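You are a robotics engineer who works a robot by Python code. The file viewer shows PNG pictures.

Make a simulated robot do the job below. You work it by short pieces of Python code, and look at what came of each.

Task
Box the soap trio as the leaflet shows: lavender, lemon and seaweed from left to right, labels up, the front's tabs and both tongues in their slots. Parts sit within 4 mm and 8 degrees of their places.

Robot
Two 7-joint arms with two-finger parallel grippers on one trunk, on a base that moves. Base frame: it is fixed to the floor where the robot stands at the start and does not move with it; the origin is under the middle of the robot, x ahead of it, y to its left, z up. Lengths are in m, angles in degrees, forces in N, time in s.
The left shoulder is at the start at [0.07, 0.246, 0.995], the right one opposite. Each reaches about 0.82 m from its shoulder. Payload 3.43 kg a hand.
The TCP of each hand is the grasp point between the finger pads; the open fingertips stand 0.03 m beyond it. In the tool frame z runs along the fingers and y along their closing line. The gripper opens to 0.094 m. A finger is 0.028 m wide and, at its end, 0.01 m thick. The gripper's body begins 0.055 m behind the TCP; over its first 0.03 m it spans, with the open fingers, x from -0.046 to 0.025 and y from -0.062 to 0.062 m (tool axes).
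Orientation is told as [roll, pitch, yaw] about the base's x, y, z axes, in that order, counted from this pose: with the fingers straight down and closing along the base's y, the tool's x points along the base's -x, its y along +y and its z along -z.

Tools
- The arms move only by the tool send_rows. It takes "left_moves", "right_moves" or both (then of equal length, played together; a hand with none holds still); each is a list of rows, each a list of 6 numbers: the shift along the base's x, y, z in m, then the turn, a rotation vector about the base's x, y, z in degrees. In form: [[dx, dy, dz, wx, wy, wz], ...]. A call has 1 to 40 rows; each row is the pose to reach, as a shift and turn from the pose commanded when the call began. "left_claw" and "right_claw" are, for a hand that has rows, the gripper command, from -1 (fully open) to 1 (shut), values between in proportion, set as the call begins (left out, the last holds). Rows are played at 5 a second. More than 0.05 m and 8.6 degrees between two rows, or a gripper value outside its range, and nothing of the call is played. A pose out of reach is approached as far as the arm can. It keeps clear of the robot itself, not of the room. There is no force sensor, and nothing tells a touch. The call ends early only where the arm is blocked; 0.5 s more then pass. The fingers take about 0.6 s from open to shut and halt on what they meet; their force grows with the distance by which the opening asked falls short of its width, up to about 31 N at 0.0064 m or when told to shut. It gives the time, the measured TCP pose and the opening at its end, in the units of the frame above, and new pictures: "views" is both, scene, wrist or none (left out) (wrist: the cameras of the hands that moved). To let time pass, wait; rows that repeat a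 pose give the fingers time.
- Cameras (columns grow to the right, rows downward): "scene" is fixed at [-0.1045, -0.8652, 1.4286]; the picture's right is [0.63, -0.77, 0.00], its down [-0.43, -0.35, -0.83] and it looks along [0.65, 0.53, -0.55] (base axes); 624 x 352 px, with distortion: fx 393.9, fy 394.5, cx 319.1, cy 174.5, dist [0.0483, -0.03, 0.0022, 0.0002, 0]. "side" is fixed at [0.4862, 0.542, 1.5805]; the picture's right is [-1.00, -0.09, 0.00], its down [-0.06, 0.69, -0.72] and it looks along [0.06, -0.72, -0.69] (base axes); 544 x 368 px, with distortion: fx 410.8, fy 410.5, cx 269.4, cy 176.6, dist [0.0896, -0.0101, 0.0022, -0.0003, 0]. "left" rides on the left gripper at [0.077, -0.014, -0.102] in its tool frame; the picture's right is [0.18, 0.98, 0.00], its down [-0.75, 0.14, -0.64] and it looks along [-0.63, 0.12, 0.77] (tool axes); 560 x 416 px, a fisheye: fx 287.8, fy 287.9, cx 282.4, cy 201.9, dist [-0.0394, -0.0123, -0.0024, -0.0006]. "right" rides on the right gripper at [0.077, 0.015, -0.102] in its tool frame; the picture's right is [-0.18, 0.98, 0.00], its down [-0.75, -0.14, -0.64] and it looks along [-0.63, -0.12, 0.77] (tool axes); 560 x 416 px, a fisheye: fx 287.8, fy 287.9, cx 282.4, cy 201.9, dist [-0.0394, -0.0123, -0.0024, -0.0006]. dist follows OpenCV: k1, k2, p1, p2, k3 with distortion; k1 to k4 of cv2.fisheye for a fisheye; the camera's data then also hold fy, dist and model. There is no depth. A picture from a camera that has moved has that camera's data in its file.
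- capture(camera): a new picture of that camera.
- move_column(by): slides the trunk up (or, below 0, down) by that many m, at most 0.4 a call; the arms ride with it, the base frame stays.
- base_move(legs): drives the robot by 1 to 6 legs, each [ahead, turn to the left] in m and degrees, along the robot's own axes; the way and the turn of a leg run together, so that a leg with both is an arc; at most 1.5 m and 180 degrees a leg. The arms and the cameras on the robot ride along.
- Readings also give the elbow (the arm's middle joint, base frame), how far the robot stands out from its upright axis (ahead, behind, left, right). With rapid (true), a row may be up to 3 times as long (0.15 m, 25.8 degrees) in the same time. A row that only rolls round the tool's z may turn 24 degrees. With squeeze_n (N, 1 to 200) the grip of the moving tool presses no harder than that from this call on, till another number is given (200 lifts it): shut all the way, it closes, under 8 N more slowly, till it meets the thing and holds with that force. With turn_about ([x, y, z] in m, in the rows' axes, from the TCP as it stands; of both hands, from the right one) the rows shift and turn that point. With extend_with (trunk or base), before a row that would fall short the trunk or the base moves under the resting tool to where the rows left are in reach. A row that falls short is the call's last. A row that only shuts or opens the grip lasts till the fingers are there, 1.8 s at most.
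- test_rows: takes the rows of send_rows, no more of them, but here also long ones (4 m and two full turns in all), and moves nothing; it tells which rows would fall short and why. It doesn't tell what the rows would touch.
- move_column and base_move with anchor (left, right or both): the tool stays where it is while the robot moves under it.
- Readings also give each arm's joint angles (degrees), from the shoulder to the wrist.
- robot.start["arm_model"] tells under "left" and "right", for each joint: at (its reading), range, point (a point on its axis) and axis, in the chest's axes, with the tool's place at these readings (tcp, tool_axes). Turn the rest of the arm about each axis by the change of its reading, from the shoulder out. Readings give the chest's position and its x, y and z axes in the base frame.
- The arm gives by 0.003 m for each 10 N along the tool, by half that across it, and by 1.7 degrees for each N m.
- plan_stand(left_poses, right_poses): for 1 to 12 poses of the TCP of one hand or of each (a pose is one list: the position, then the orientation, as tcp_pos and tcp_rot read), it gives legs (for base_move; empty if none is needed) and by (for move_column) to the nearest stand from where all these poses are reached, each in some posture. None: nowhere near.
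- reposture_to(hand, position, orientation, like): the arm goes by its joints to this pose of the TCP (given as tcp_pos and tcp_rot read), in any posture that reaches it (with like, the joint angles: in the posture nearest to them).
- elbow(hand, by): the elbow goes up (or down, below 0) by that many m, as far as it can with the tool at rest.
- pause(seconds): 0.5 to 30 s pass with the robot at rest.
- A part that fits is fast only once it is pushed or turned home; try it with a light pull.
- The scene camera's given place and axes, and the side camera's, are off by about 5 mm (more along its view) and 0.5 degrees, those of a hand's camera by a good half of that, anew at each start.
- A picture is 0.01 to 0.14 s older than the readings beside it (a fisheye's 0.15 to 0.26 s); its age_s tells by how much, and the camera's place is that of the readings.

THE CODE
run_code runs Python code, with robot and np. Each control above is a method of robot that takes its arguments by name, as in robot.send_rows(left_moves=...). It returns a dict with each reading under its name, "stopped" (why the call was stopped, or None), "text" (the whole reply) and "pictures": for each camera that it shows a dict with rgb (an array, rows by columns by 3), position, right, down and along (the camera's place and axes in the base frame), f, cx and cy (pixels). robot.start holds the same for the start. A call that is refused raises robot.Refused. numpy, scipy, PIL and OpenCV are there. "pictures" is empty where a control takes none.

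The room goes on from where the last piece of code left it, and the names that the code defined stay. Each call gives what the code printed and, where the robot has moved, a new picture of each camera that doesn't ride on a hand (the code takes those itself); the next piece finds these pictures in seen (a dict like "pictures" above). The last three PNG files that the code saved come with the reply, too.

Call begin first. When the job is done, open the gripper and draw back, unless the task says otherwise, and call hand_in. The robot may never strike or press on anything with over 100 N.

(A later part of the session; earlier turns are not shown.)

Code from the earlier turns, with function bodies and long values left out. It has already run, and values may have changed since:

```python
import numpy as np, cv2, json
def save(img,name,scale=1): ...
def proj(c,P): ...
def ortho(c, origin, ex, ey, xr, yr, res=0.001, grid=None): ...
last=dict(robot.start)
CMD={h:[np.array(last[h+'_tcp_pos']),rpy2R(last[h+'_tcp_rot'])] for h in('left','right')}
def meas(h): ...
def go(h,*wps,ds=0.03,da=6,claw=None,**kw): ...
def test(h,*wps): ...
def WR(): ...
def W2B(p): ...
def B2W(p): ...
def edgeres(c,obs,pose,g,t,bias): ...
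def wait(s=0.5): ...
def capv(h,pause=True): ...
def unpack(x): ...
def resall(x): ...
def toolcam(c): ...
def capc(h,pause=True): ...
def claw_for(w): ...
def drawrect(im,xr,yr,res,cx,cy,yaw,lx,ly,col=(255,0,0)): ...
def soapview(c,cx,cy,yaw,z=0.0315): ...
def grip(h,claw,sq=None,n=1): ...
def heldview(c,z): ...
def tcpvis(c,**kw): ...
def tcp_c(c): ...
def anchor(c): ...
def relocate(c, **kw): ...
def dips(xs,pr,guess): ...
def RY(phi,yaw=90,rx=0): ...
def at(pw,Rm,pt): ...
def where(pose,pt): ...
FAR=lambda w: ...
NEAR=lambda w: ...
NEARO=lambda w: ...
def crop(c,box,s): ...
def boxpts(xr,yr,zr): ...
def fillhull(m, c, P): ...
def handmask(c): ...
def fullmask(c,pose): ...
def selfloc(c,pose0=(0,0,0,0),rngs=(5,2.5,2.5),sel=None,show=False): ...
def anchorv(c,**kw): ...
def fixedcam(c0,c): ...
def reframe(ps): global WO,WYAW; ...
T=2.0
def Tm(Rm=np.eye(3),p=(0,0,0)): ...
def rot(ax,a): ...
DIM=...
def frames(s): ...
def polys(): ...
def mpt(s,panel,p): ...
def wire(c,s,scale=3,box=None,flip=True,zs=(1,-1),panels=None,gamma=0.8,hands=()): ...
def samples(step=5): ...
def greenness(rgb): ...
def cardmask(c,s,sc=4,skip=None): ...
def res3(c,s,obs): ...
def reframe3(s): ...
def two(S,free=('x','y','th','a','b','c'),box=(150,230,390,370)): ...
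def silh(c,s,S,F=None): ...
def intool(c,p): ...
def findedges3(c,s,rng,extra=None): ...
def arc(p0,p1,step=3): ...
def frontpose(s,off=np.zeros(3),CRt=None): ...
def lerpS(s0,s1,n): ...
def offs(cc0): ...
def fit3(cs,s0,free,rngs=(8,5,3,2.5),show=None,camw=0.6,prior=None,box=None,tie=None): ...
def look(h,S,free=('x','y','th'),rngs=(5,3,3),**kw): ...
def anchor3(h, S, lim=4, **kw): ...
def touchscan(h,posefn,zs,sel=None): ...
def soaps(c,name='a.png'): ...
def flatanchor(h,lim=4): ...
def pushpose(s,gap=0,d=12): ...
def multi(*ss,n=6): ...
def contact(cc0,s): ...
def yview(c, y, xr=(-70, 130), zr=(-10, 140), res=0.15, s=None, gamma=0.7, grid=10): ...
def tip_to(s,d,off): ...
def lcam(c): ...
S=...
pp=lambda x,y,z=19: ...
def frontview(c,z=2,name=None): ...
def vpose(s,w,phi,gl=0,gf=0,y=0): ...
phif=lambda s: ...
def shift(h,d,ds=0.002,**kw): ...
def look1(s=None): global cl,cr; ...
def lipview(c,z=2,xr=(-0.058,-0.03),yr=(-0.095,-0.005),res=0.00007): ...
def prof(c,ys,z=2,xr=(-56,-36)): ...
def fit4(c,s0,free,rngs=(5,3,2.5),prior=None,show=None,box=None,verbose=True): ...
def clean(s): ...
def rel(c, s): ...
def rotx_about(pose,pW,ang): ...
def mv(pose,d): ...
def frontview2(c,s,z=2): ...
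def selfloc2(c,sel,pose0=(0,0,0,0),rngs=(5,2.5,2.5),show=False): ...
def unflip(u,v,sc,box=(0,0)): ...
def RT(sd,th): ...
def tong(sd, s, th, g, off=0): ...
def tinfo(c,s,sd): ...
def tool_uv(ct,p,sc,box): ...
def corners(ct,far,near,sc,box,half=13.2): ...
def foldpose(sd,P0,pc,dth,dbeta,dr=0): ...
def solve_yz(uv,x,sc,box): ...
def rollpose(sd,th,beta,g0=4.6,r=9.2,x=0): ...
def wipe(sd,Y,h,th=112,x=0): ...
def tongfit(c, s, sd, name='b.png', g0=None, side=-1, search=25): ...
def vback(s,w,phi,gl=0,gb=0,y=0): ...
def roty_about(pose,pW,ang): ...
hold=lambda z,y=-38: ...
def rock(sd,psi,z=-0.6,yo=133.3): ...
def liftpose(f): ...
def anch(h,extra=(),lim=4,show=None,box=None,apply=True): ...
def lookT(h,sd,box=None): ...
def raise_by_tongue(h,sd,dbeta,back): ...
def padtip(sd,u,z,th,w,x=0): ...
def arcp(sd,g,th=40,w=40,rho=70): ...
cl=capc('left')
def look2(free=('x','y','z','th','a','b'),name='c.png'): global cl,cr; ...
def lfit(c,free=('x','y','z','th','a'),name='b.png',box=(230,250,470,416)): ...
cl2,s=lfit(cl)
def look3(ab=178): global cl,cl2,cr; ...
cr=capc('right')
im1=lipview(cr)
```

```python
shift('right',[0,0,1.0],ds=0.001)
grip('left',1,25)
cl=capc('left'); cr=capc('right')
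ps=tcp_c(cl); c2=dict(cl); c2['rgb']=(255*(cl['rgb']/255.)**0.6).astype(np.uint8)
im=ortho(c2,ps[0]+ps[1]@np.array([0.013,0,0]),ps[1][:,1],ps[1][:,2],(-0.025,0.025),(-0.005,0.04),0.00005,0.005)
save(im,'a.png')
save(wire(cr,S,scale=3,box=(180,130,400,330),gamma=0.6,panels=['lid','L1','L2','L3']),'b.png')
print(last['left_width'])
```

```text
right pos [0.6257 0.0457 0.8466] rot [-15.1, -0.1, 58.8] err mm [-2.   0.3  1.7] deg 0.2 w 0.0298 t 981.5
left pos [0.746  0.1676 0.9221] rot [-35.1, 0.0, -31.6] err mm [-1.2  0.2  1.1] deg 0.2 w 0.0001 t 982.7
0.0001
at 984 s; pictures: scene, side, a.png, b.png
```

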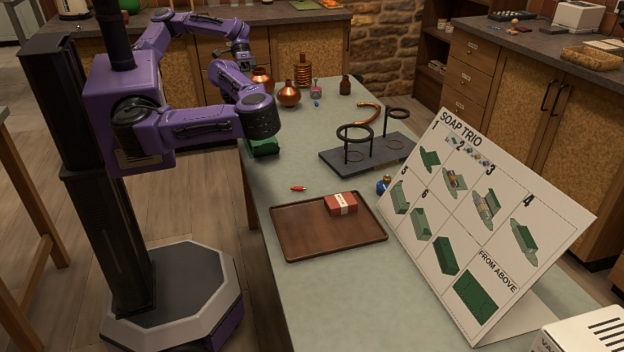

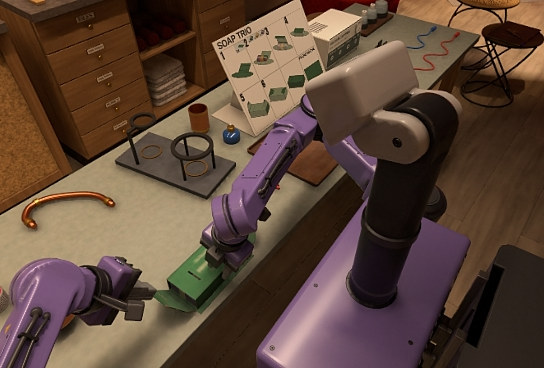

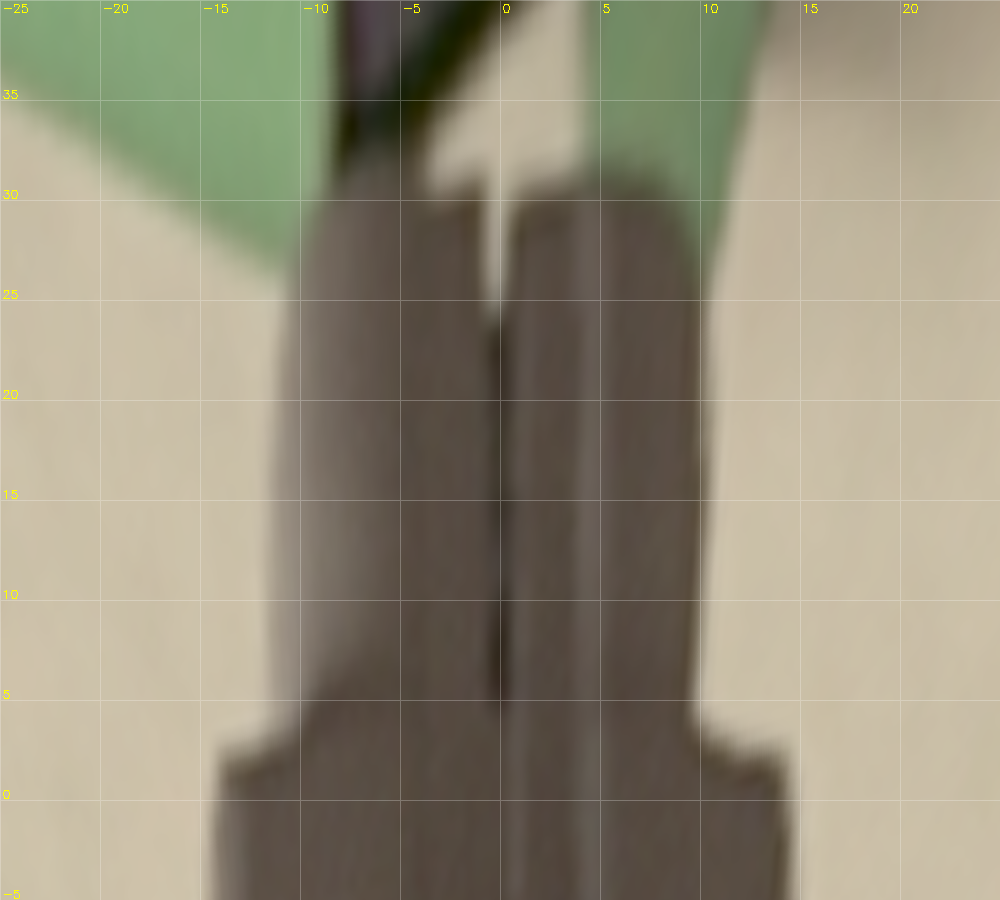

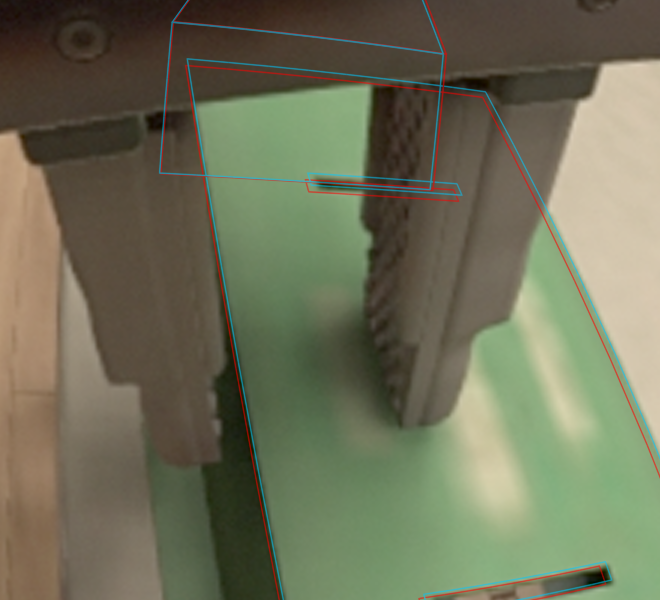

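```python
def flappose(sd,al,ph,r,th=45,w=20,gap=0,x=0):
    # outer finger on the flap's outer face; r = place of the pad's tip edge along the flap
    rd=np.radians; K=np.array([88.88,1])+DIM['side']*np.array([np.cos(rd(al)),np.sin(rd(al))])
    d=np.array([np.cos(rd(ph)),np.sin(rd(ph))]); n=np.array([np.sin(rd(ph)),-np.cos(rd(ph))])
    t=np.array([np.cos(rd(th)),np.sin(rd(th))]); m=np.array([-np.sin(rd(th)),np.cos(rd(th))])
    low=min(0.5*t@n,(4*t-6.3*m)@n-4)   # lowest point of the finger below its pad tip
    p=K+r*d+(1+gap-low)*n
    return padtip(sd,p[0],p[1],th,w,x)
alf=lambda ph: float(np.interp(ph,[55,70,94,110,116,150,158],[52,62,77,89,91,91,90.7]))
rf=lambda ph: 36.0
PL=[flappose('L',alf(p),p,rf(p)) for p in np.arange(55,159,4)]
pre=flappose('L',52,55,36,gap=7); pre0=mv(pre,[0,22,22])
print(where(pre,[0,10,31]),where(PL[-1],[0,10,31]))
test('left',pre0,pre,*PL[::3],flappose('L',90,180,36))
go('left',mv(CMD['left'],[0,20,0]),pre0,ds=0.01,claw=claw_for(0.020))
c,s=anch('left',extra=['L1','L2'],show='a.png',box=(160,160,480,416),apply=False); tinfo(c,s,'L')
```

```text
[ -0.     141.4992  58.5743] [-0.     57.101  60.6879]
every row is in reach
left pos [0.7536 0.1771 0.8888] rot [-44.9, -0.1, -31.7] err mm [ 0.3 -0.6  0.1] deg 0.3 w 0.0202 t 985.4
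{'x': (0.3, 0.1), 'y': (0.4, 0.2), 'z': (0.5, 0.2), 'th': (0.3, 0.1), 'L1': (46.9, 2.1), 'L2': (16.0, 4.8)} n 145 med 0.34
anchor shift [0.44 1.6  0.75] read-cmd [ 0.6 -0.1  0. ]
crease in tool [ 0.1 -1.3 60.8]
tip in tool [  0.  -11.2  64.4]
at 986 s; pictures: scene, side, a.png
```

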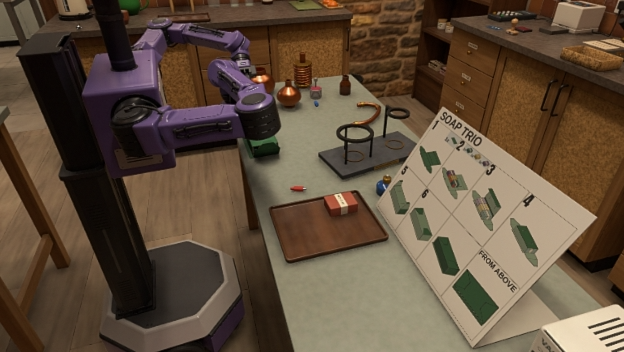

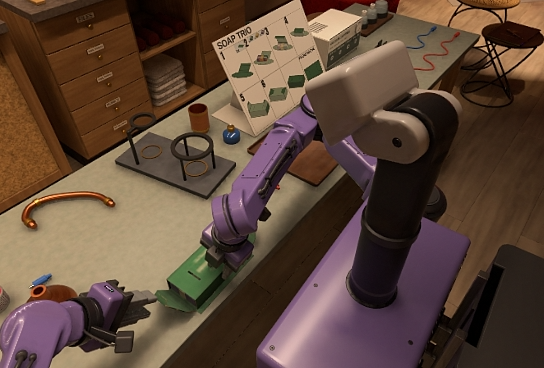

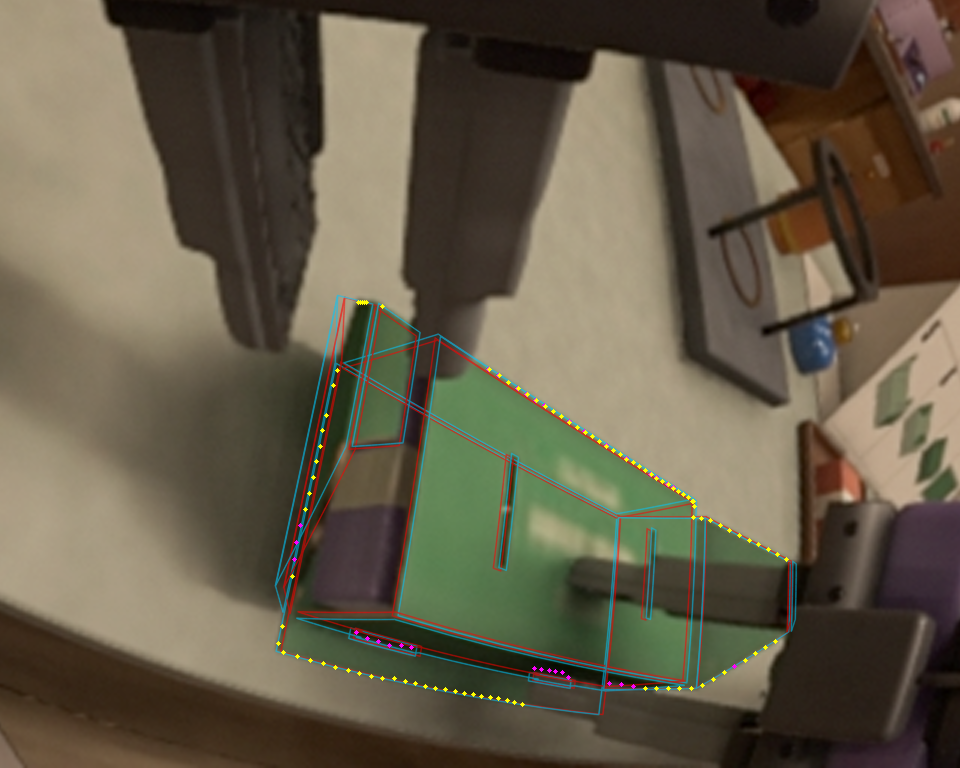

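```python
CMD['left'][0]=CMD['left'][0]+WR()@np.array([0.4,1.3,0.6])/1e3
WL=26
FP=lambda ph,al=None,r=36,gap=0,x=0: flappose('L',alf(ph) if al is None else al,ph,r,45,WL,gap,x)
pre=FP(56,gap=5); pre0=mv(pre,[0,20,20])
go('left',pre0,ds=0.005,claw=claw_for(WL/1e3))
go('left',pre,ds=0.005)
cl=capc('left'); im1=wire(cl,S,scale=3,box=(200,200,420,400),gamma=0.6,panels=['L1','L2','L3'])
go('left',*[FP(p) for p in np.arange(56,126,3)],ds=0.006)
S.update(L1=91,L2=34)
cl=capc('left'); s=fit4(cl,S,['x','y','z','th','L1','L2'],show='b.png',box=(200,200,460,416))
save(im1,'a.png')
cr=capc('right'); save(wire(cr,S,scale=3,box=(180,100,400,330),gamma=0.6,panels=['lid','L1','L2','L3']),'c.png')
print(rel(cl,s)-B2W(CMD['left'][0])*1e3)
```

```text
left pos [0.7479 0.1728 0.8898] rot [-44.9, -0.2, -31.7] err mm [-1.9  0.8 -0.9] deg 0.4 w 0.0263 t 986.6
left pos [0.7378 0.1531 0.8709] rot [-45.0, -0.3, -31.7] err mm [-1.6 -1.9  0.2] deg 0.4 w 0.0263 t 988.2
left pos [0.6999 0.0937 0.8828] rot [-45.0, -0.3, -31.7] err mm [-2.5 -0.6  0.4] deg 0.4 w 0.0263 t 993.7
{'x': (-0.2, 0.1), 'y': (-1.1, 0.1), 'z': (-0.4, 0.2), 'th': (0.6, 0.1), 'L1': (92.5, 0.5), 'L2': (32.2, 1.2)} n 119 med 0.55
[-1.422  -0.2422  1.002 ]
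at 995 s; pictures: scene, side, b.png, a.png, c.png
```

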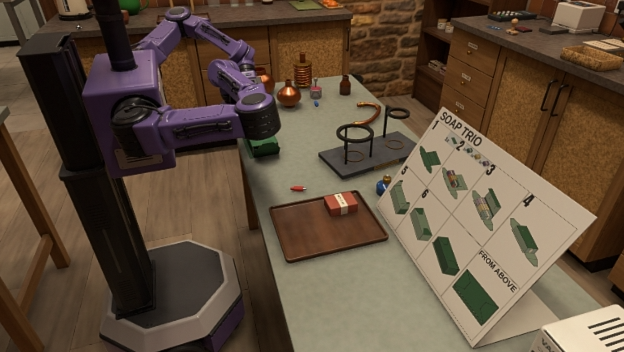

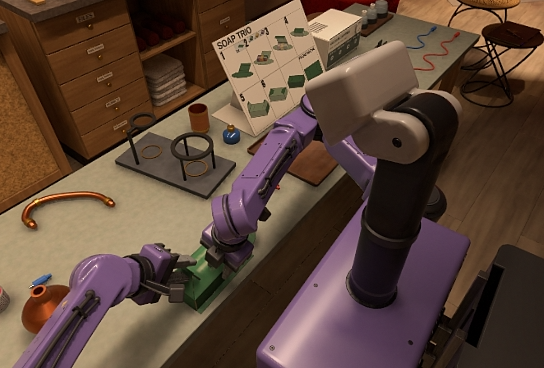

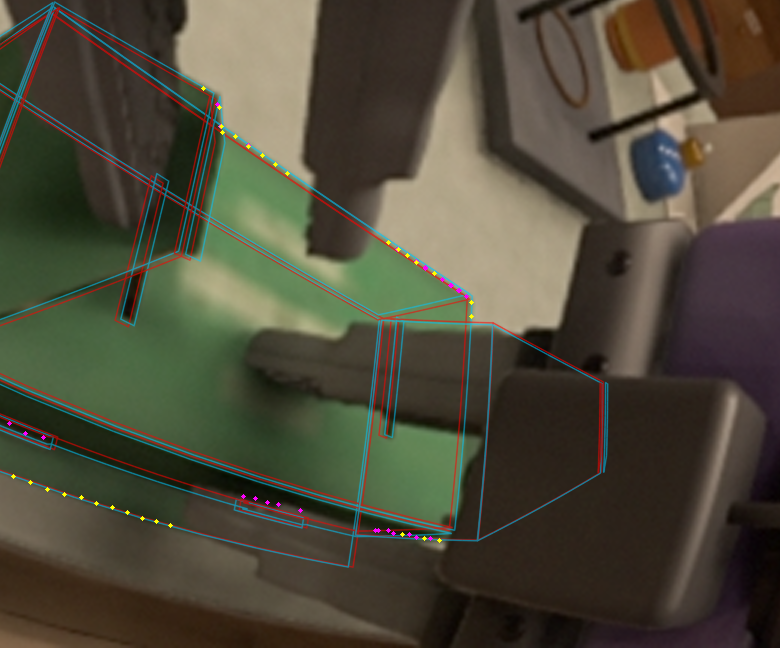

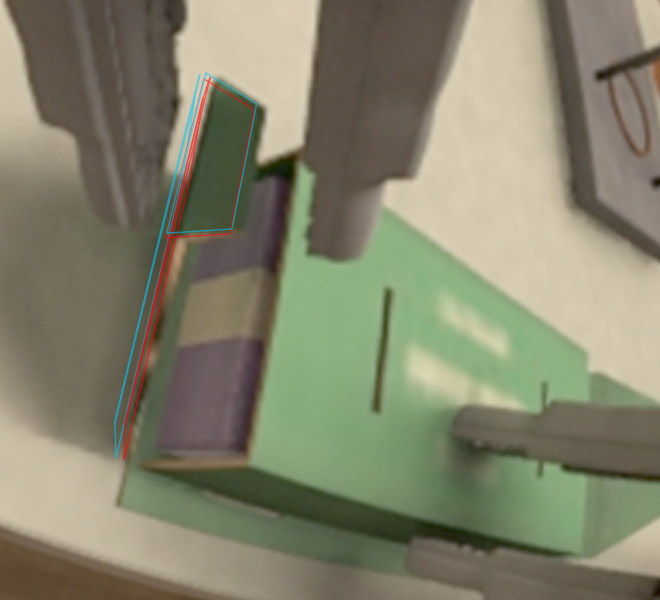

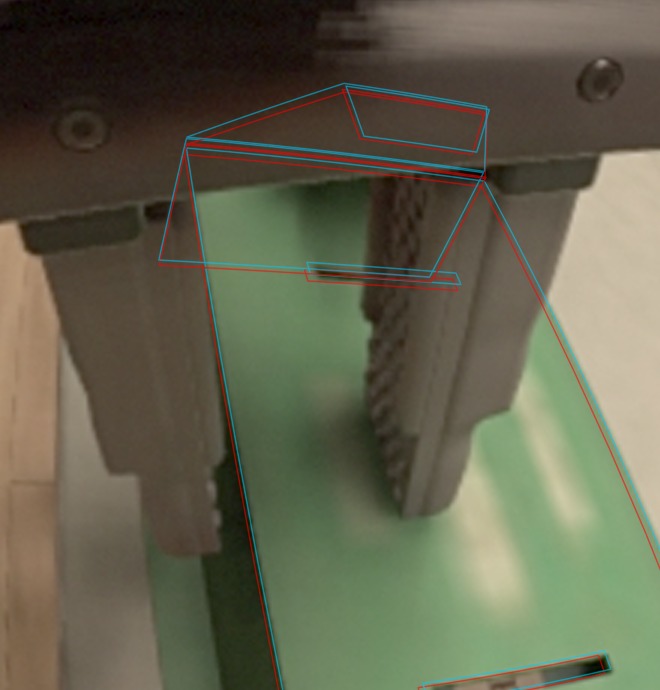

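```python
go('left',*[FP(p) for p in np.arange(127,158.1,3)],ds=0.006)
S.update(L1=91,L2=66)
def lookL(show=True):
    global cl,cr
    cl=capc('left'); cr=capc('right')
    g=lambda c:dict(c,rgb=(255*(c['rgb']/255.)**0.55).astype(np.uint8))
    save(crop(g(cl),(170,210,330,370),6),'a.png')
    save(crop(g(cr),(250,150,330,220),12),'b.png')
lookL()
s=fit4(cl,S,['x','y','z','th','L1','L2'],show='c.png',box=(120,200,380,416))
print(rel(cl,s)-B2W(CMD['left'][0])*1e3)
```

```text
left pos [0.6929 0.0833 0.8698] rot [-44.9, -0.3, -31.8] err mm [-3.6 -1.4 -0.2] deg 0.5 w 0.0263 t 997.3
{'x': (0.1, 0.1), 'y': (0.2, 0.1), 'z': (0.2, 0.2), 'th': (0.7, 0.1), 'L1': (98.2, 2.7), 'L2': (66.0, 12.5)} n 101 med 0.56
[-2.1162 -1.1995  0.8961]
at 998 s; pictures: scene, side, a.png, b.png, c.png
```

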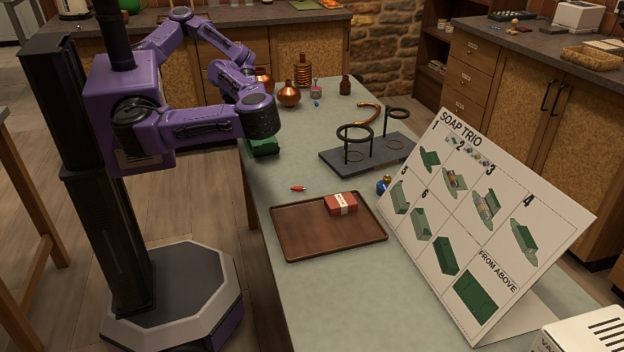

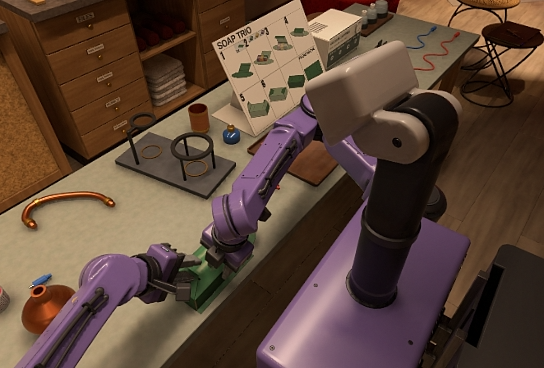

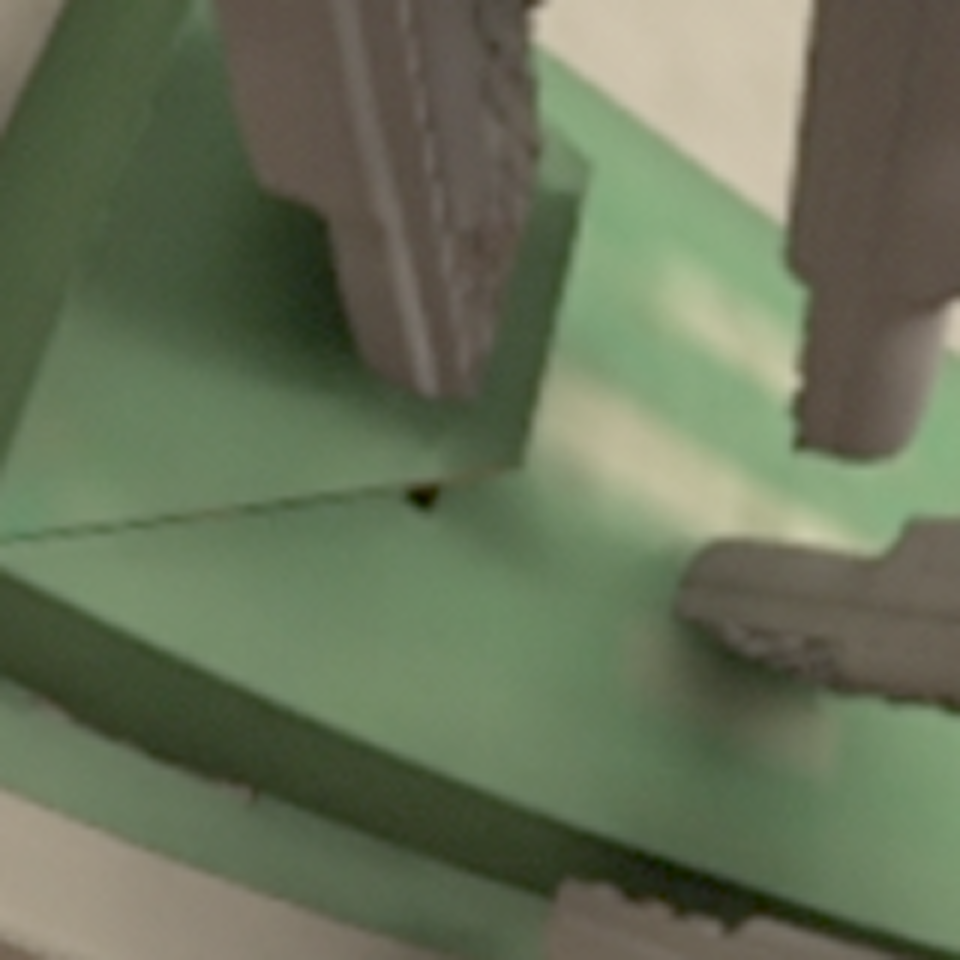

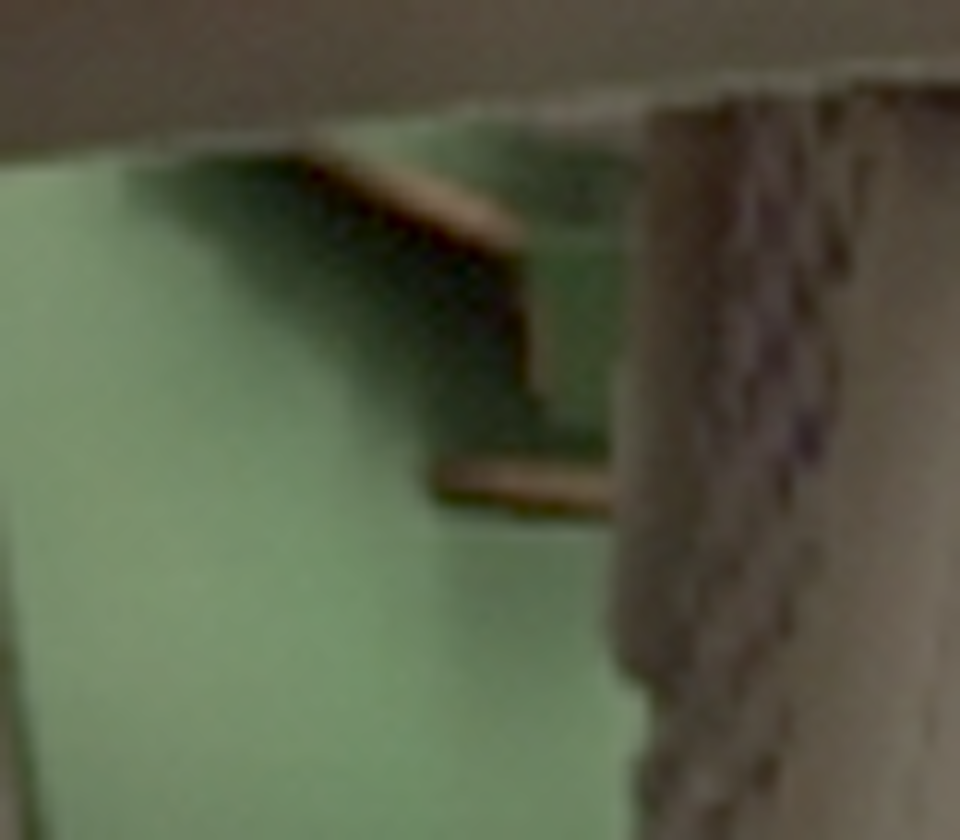

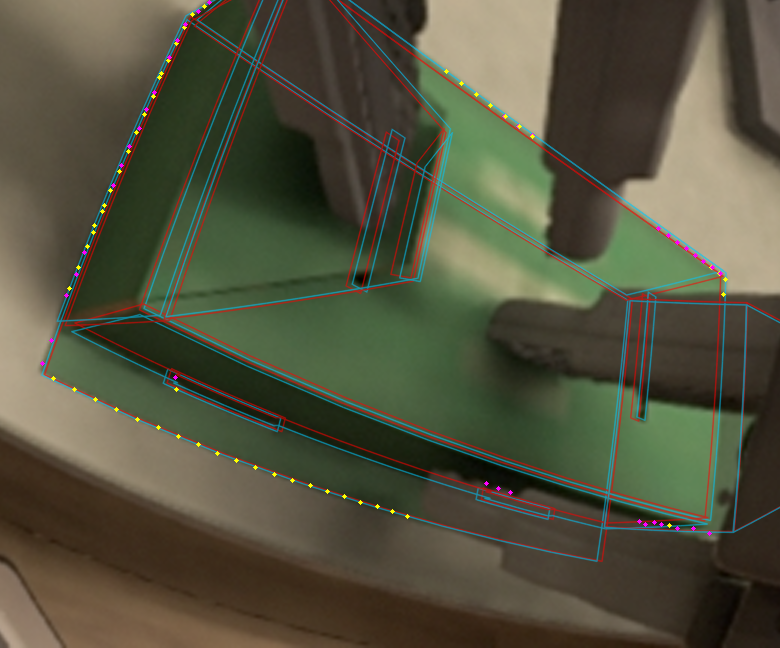

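```python
from scipy.optimize import least_squares
def c2uv(c,box,sc,p):  # crop pixel -> raw pixel
    H,Wd=c['rgb'].shape[:2]; x=(p[0]+0.5)/sc-0.5+box[0]; y=(p[1]+0.5)/sc-0.5+box[1]; return np.array([Wd-1-x,H-1-y])
def uv2c(c,box,sc,uv):
    H,Wd=c['rgb'].shape[:2]; uv=np.atleast_2d(uv); return np.c_[(Wd-1-uv[:,0]-box[0]+0.5)*sc-0.5,(H-1-uv[:,1]-box[1]+0.5)*sc-0.5]
pj=lambda c,p: proj(c,W2B(np.array(p,float)/1e3))
BL=((170,210,330,370),6); BR=((250,150,330,220),12)
ref=np.array([[-18.4,48.7,41.3],[-18.4,45,41.3]])
oL=np.mean([c2uv(cl,*BL,p) for p in[(403,500),(433,514)]]-pj(cl,ref),0); oR=np.mean([c2uv(cr,*BR,p) for p in[(436,456),(432,503)]]-pj(cr,ref),0)
print('offsets px',oL,oR)
r=least_squares(lambda p:np.r_[pj(cl,p+np.array([0,-0.7,0.7]))+oL-c2uv(cl,*BL,(522,466)),pj(cr,p)+oR-c2uv(cr,*BR,(515,238))],[-17,50,58]); print('crease corner',r.x.round(1),r.fun.round(2))
def ovl(c,B,off,s,sd,gamma=0.55):
    im=np.ascontiguousarray(crop(dict(c,rgb=(255*(c['rgb']/255.)**gamma).astype(np.uint8)),*B)); ov=im.copy(); F=frames(s); P=polys()
    for k,zs in(('lid',(-1,)),(sd+'1',(-1,)),(sd+'2',(1,-1)),(sd+'3',(1,-1))):
        for poly in P[k]:
            for z in zs:
                pts=np.array([np.array(a)+(np.array(b)-np.array(a))*f for a,b in zip(poly,poly[1:]+poly[:1]) for f in np.linspace(0,1,9)])
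                Q=(F[k]@np.c_[pts,np.full(len(pts),z*T/2),np.ones(len(pts))].T).T[:,:3]
                cv2.polylines(ov,[np.round(uv2c(c,*B,pj(c,Q)+off)*16).astype(np.int32)],True,(255,0,0) if z>0 else (0,200,255),1,cv2.LINE_AA,4)
    return cv2.addWeighted(ov,0.6,im,0.4,0)
def ik2(u,z):
    f=lambda q: mpt(dict(S,L1=q[0],L2=q[1]),'L3',[0,0,0])[1:]-[u,z]
    return least_squares(f,[90,66]).x
q=ik2(*r.x[1:]); print('wall,flap',q.round(1)); s=dict(S,L1=q[0],L2=q[1]); print('tip',mpt(s,'L3',[DIM['tong'],0,0]).round(1))
save(ovl(cl,((150,210,330,370),6),oL,s,'L'),'a.png'); save(ovl(cr,BR,oR,s,'L'),'b.png')
```

```text
offsets px [0.0348 0.8323] [-1.7612 -0.4367]
crease corner [-17.9  48.6  57. ] [ 0.28 -0.46 -0.58  0.17]
wall,flap [92.  67.4]
tip [-0.  45.3 47.1]
at 998 s; pictures: a.png, b.png
```

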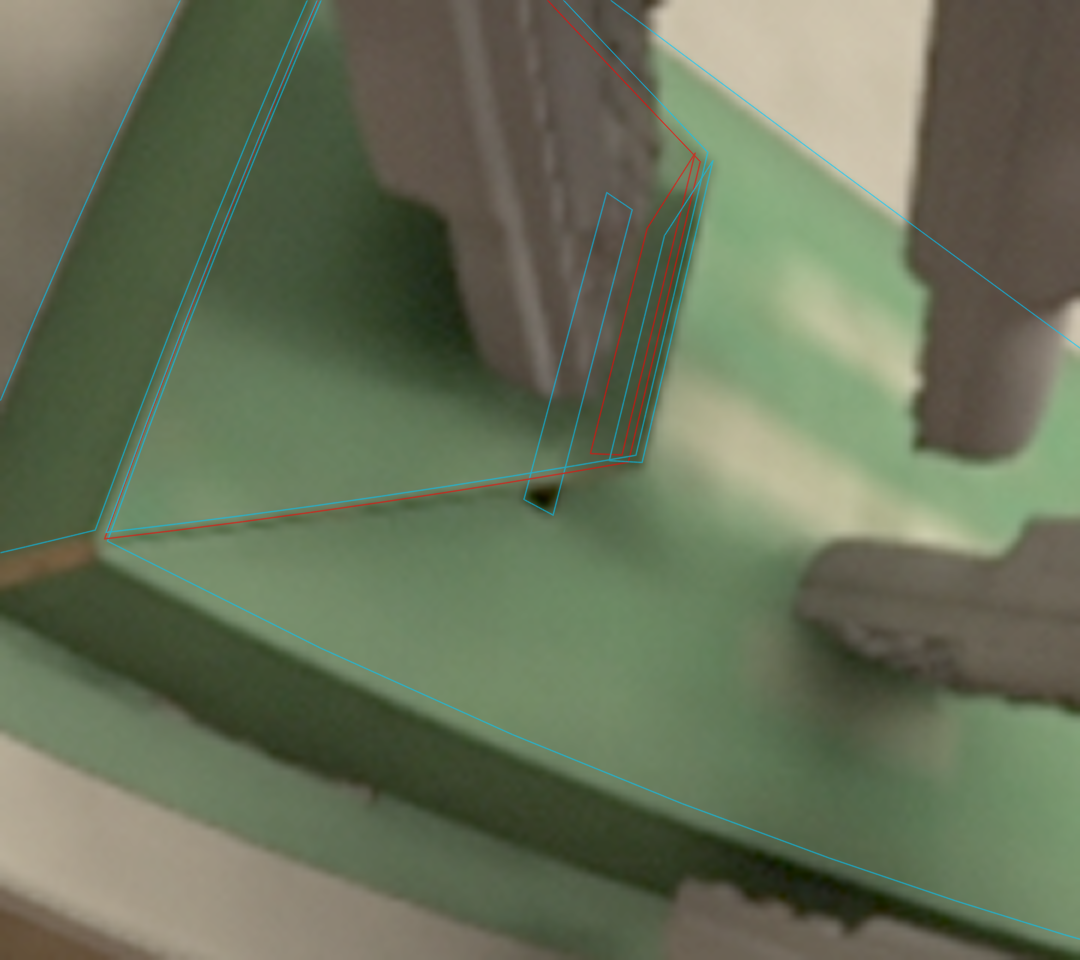

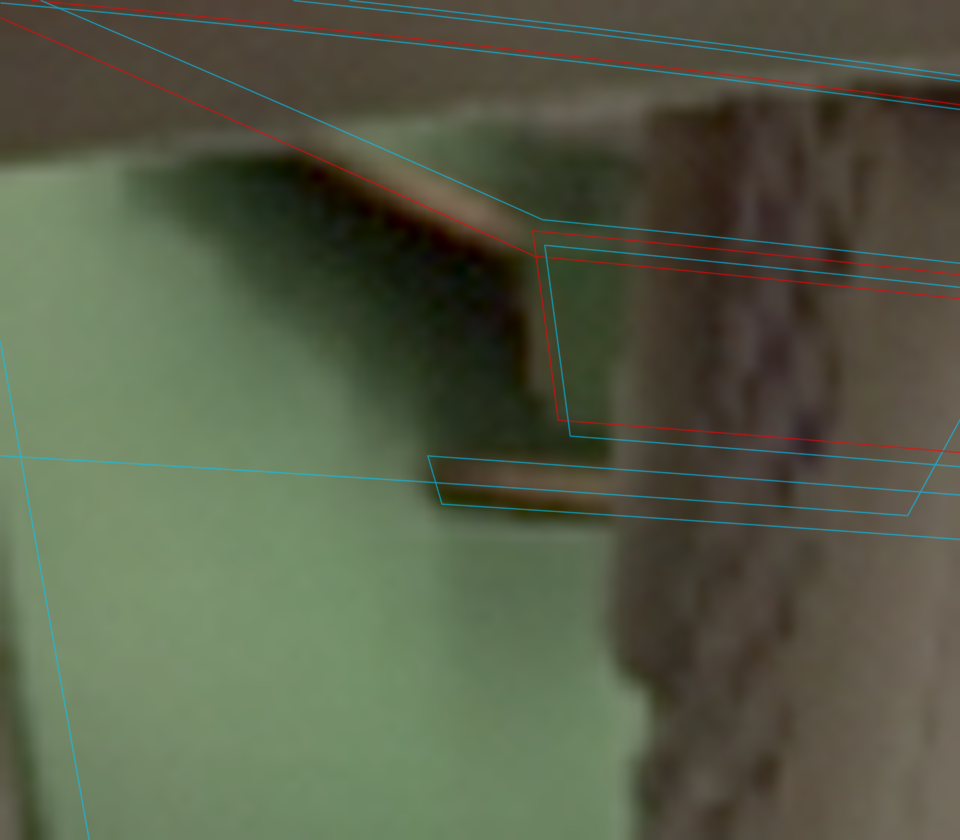

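```python
def dFP(sd,q0,q1,w,th=45,r=35):
    a=flappose(sd,q0[0],q0[0]+q0[1],r,th,w); b=flappose(sd,q1[0],q1[0]+q1[1],r,th,w); return (b[0]-a[0])@WR()*1e3
d=dFP('L',(92,67.4),(89.4,74.6),WL); print(d.round(2))
shift('left',d,ds=0.001)
lookL()
s=dict(S,L1=89.4,L2=74.6); print(mpt(s,'L3',[0,0,0]),mpt(s,'L3',[DIM['tong'],0,0]))
```

```text
[ 0.    0.86 -1.97]
left pos [0.6939 0.0856 0.8683] rot [-45.1, -0.2, -31.7] err mm [-3.   0.2  0.2] deg 0.4 w 0.026 t 999.3
[-0.     49.4212 53.8367] [-0.     46.8931 43.6971]
at 1000 s; pictures: scene, side, a.png, b.png
```

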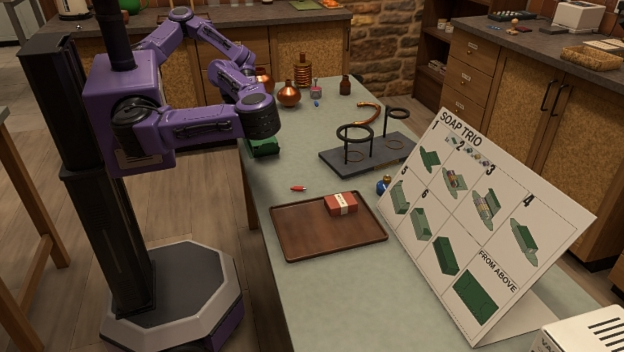

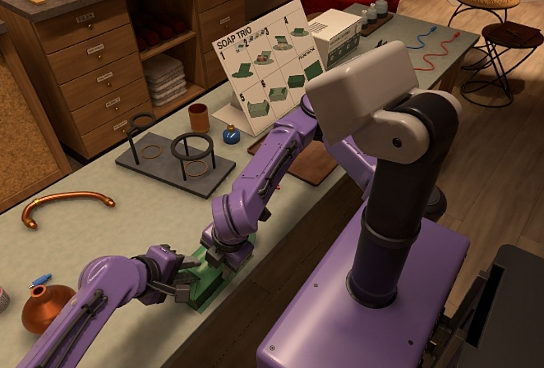

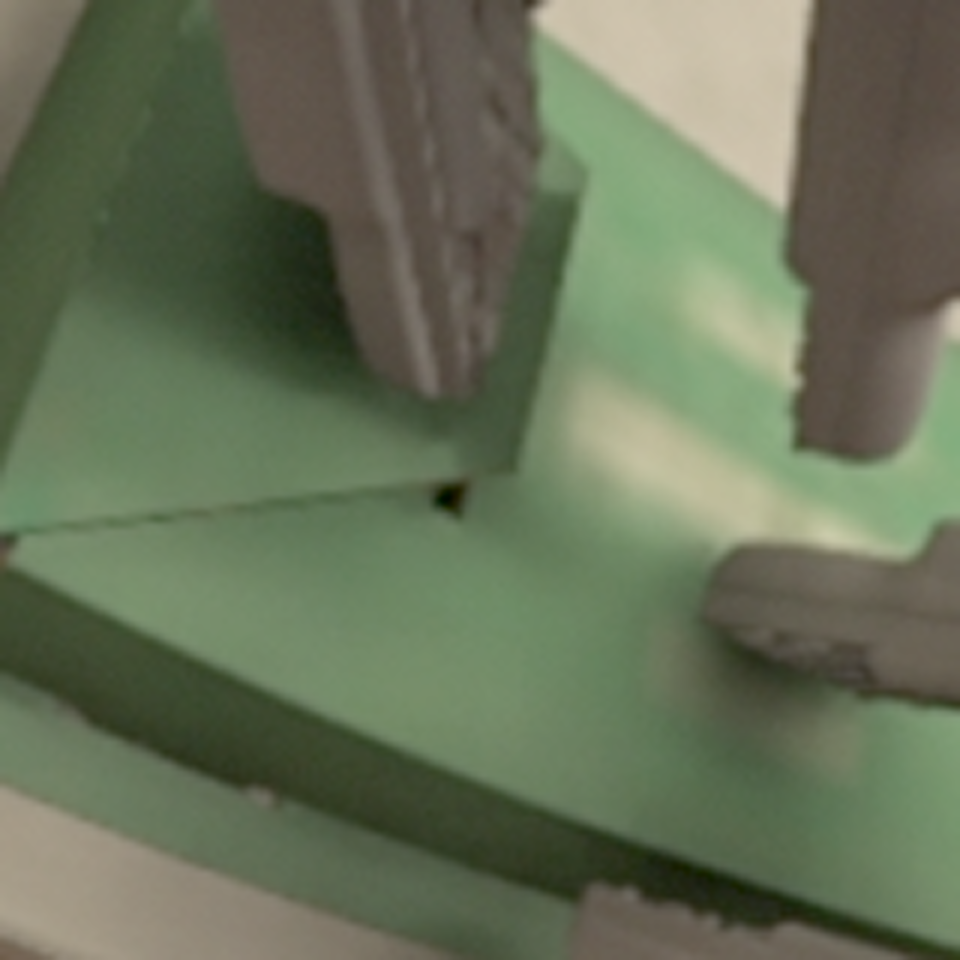

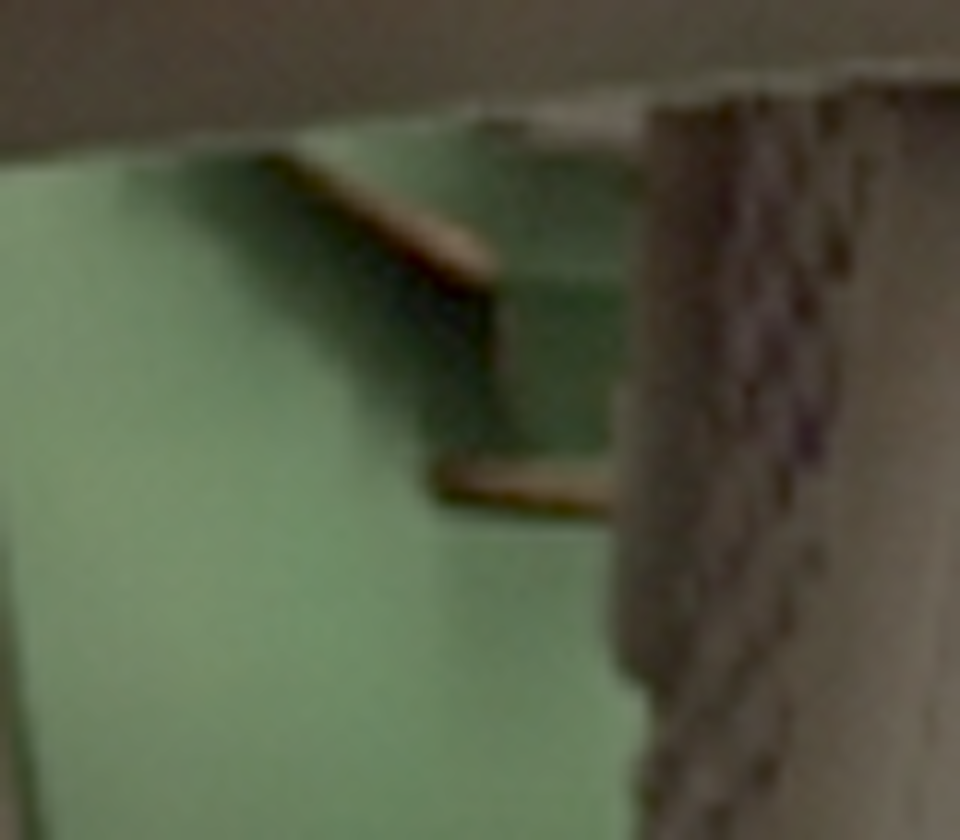

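```python
def triL(slotL,cornL,cornR,slotR=[(436,456),(432,503)],show=True):
    oL=np.mean([c2uv(cl,*BL,p) for p in slotL]-pj(cl,ref),0); oR=np.mean([c2uv(cr,*BR,p) for p in slotR]-pj(cr,ref),0)
    r=least_squares(lambda p:np.r_[pj(cl,p+np.array([0,-0.7,0.7]))+oL-c2uv(cl,*BL,cornL),pj(cr,p)+oR-c2uv(cr,*BR,cornR)],[-17,50,58]); print('crease corner',r.x.round(1),r.fun.round(2))
    q=ik2(*r.x[1:]); s=dict(S,L1=q[0],L2=q[1]); print('wall,flap',q.round(1),'tip',mpt(s,'L3',[DIM['tong'],0,0]).round(1))
    if show: save(ovl(cl,((150,210,330,370),6),oL,s,'L'),'a.png'); save(ovl(cr,BR,oR,s,'L'),'b.png')
    return q
q=triL([(429,502),(460,517)],(516,470),(492,274))
```

```text
crease corner [-17.9  49.8  53.5] [ 0.23 -0.38 -0.48  0.14]
wall,flap [88.8 75.7] tip [-0.  47.3 43.3]
at 1000 s; pictures: a.png, b.png
```

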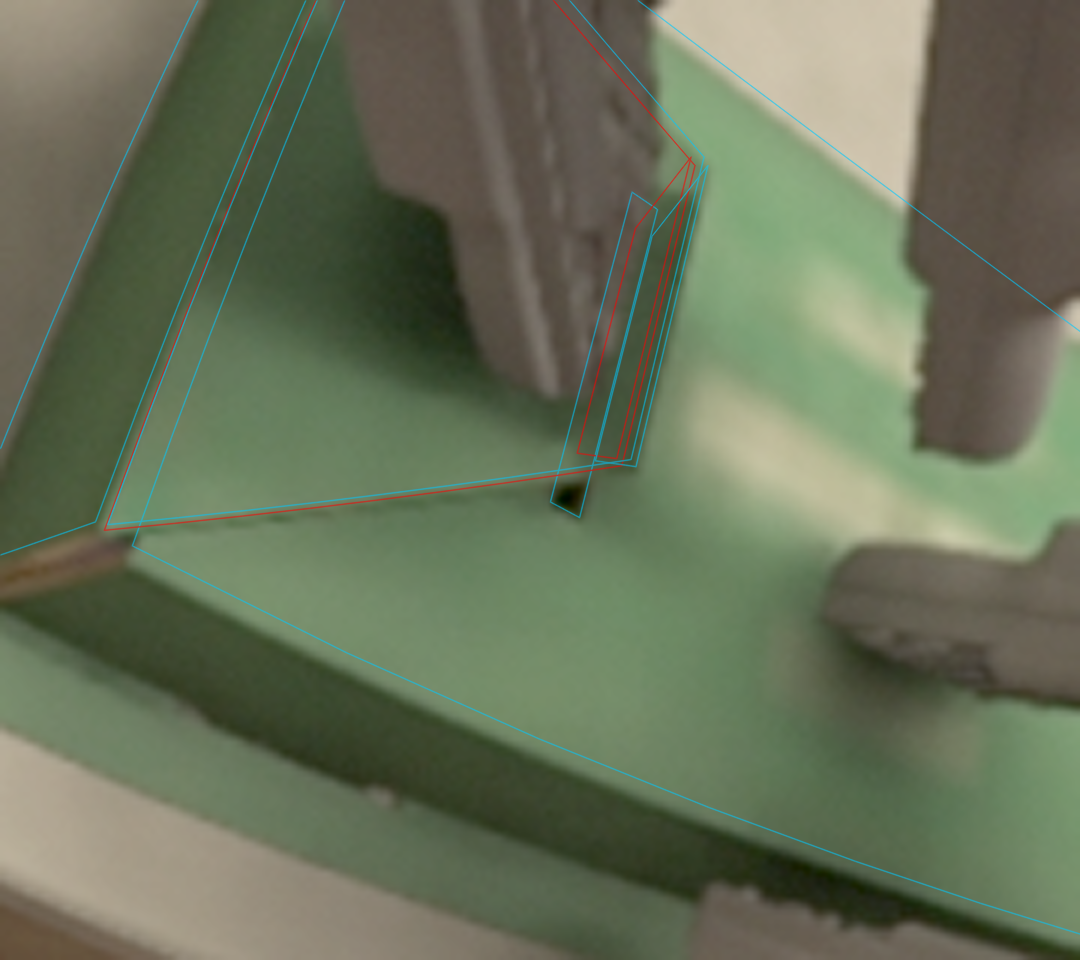

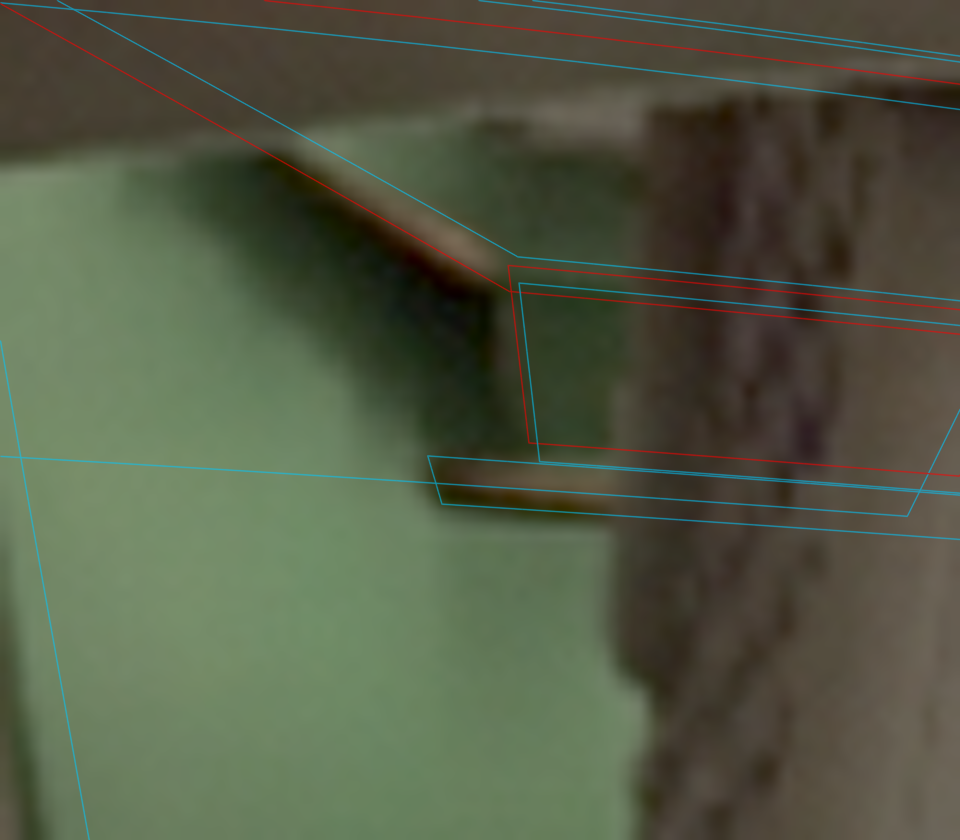

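```python
d=dFP('L',q,(89.3,80),WL); print(d.round(2))
shift('left',d,ds=0.001)
lookL()
s=dict(S,L1=89.3,L2=80); print(mpt(s,'L3',[0,0,0]),mpt(s,'L3',[DIM['tong'],0,0]))
```

```text
[-0.   -1.32 -2.16]
left pos [0.6938 0.0847 0.8665] rot [-45.1, -0.3, -31.7] err mm [-2.4  0.4  0.6] deg 0.4 w 0.026 t 1001.2
[-0.     48.6074 50.1021] [-0.     47.0267 39.7723]
at 1002 s; pictures: scene, side, a.png, b.png
```

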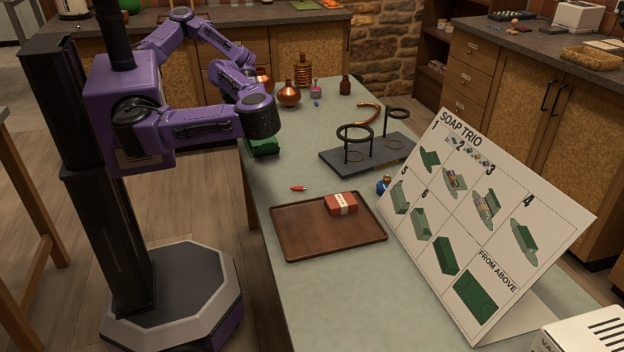

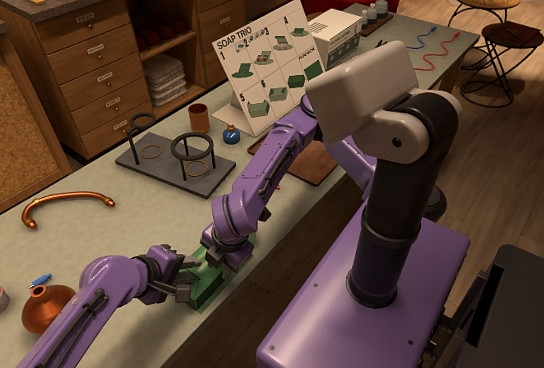

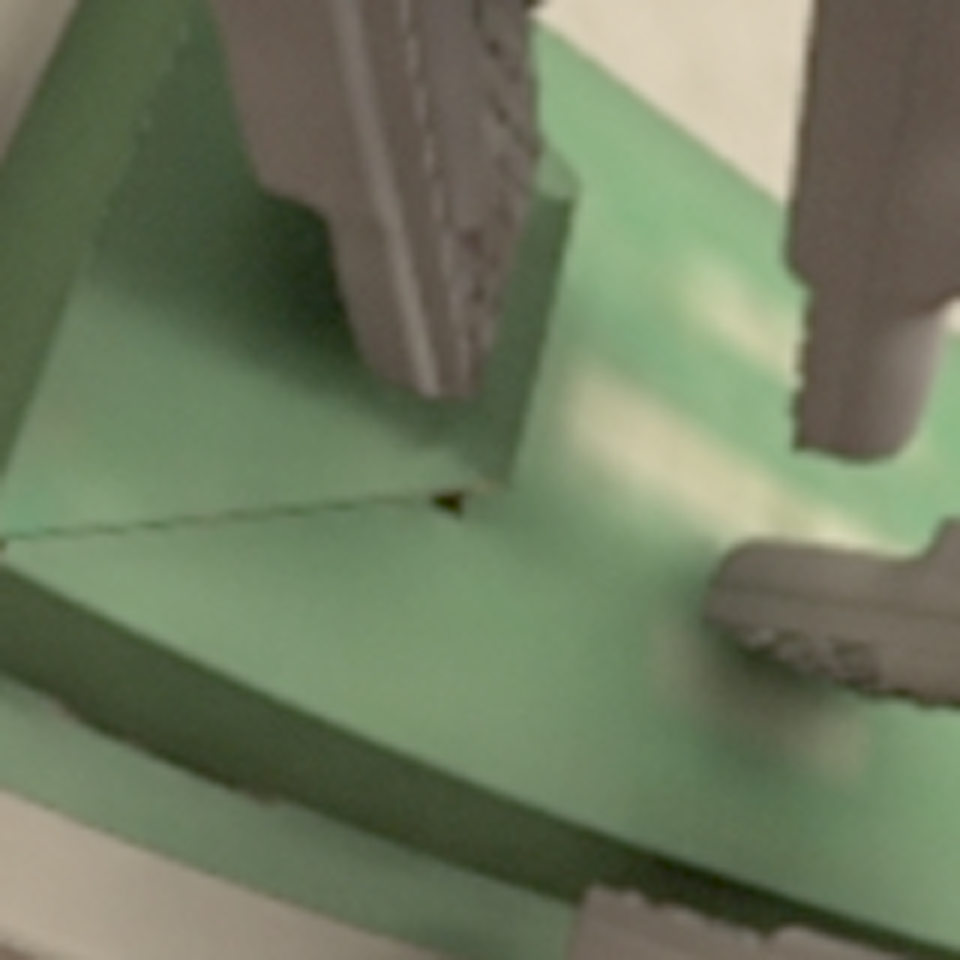

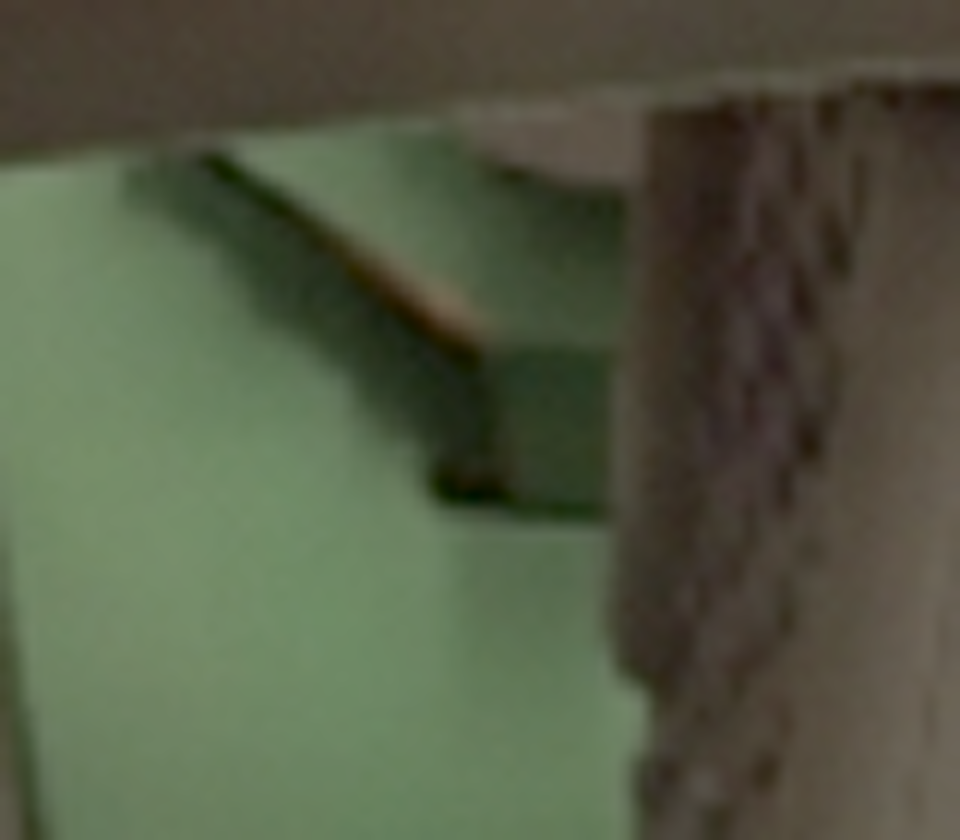

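```python
q=triL([(429,503),(460,518)],(508,486),(481,337),show=False)
tipz=mpt(dict(S,L1=q[0],L2=q[1]),'L3',[DIM['tong'],0,0])[2]
if tipz<40.6:
    d=dFP('L',q,(90.2,86),WL); print(d.round(2))
    shift('left',d,ds=0.001)
    lookL()
```

```text
crease corner [-18.   48.1  50.5] [ 0.15 -0.25 -0.32  0.09]
wall,flap [90.1 78.7] tip [-0.  46.5 40.2]
[ 0.   -1.31 -3.46]
left pos [0.6934 0.082  0.8638] rot [-45.1, -0.3, -31.7] err mm [-2.2 -1.2  1.3] deg 0.4 w 0.0261 t 1003.3
at 1005 s; pictures: scene, side, a.png, b.png
```

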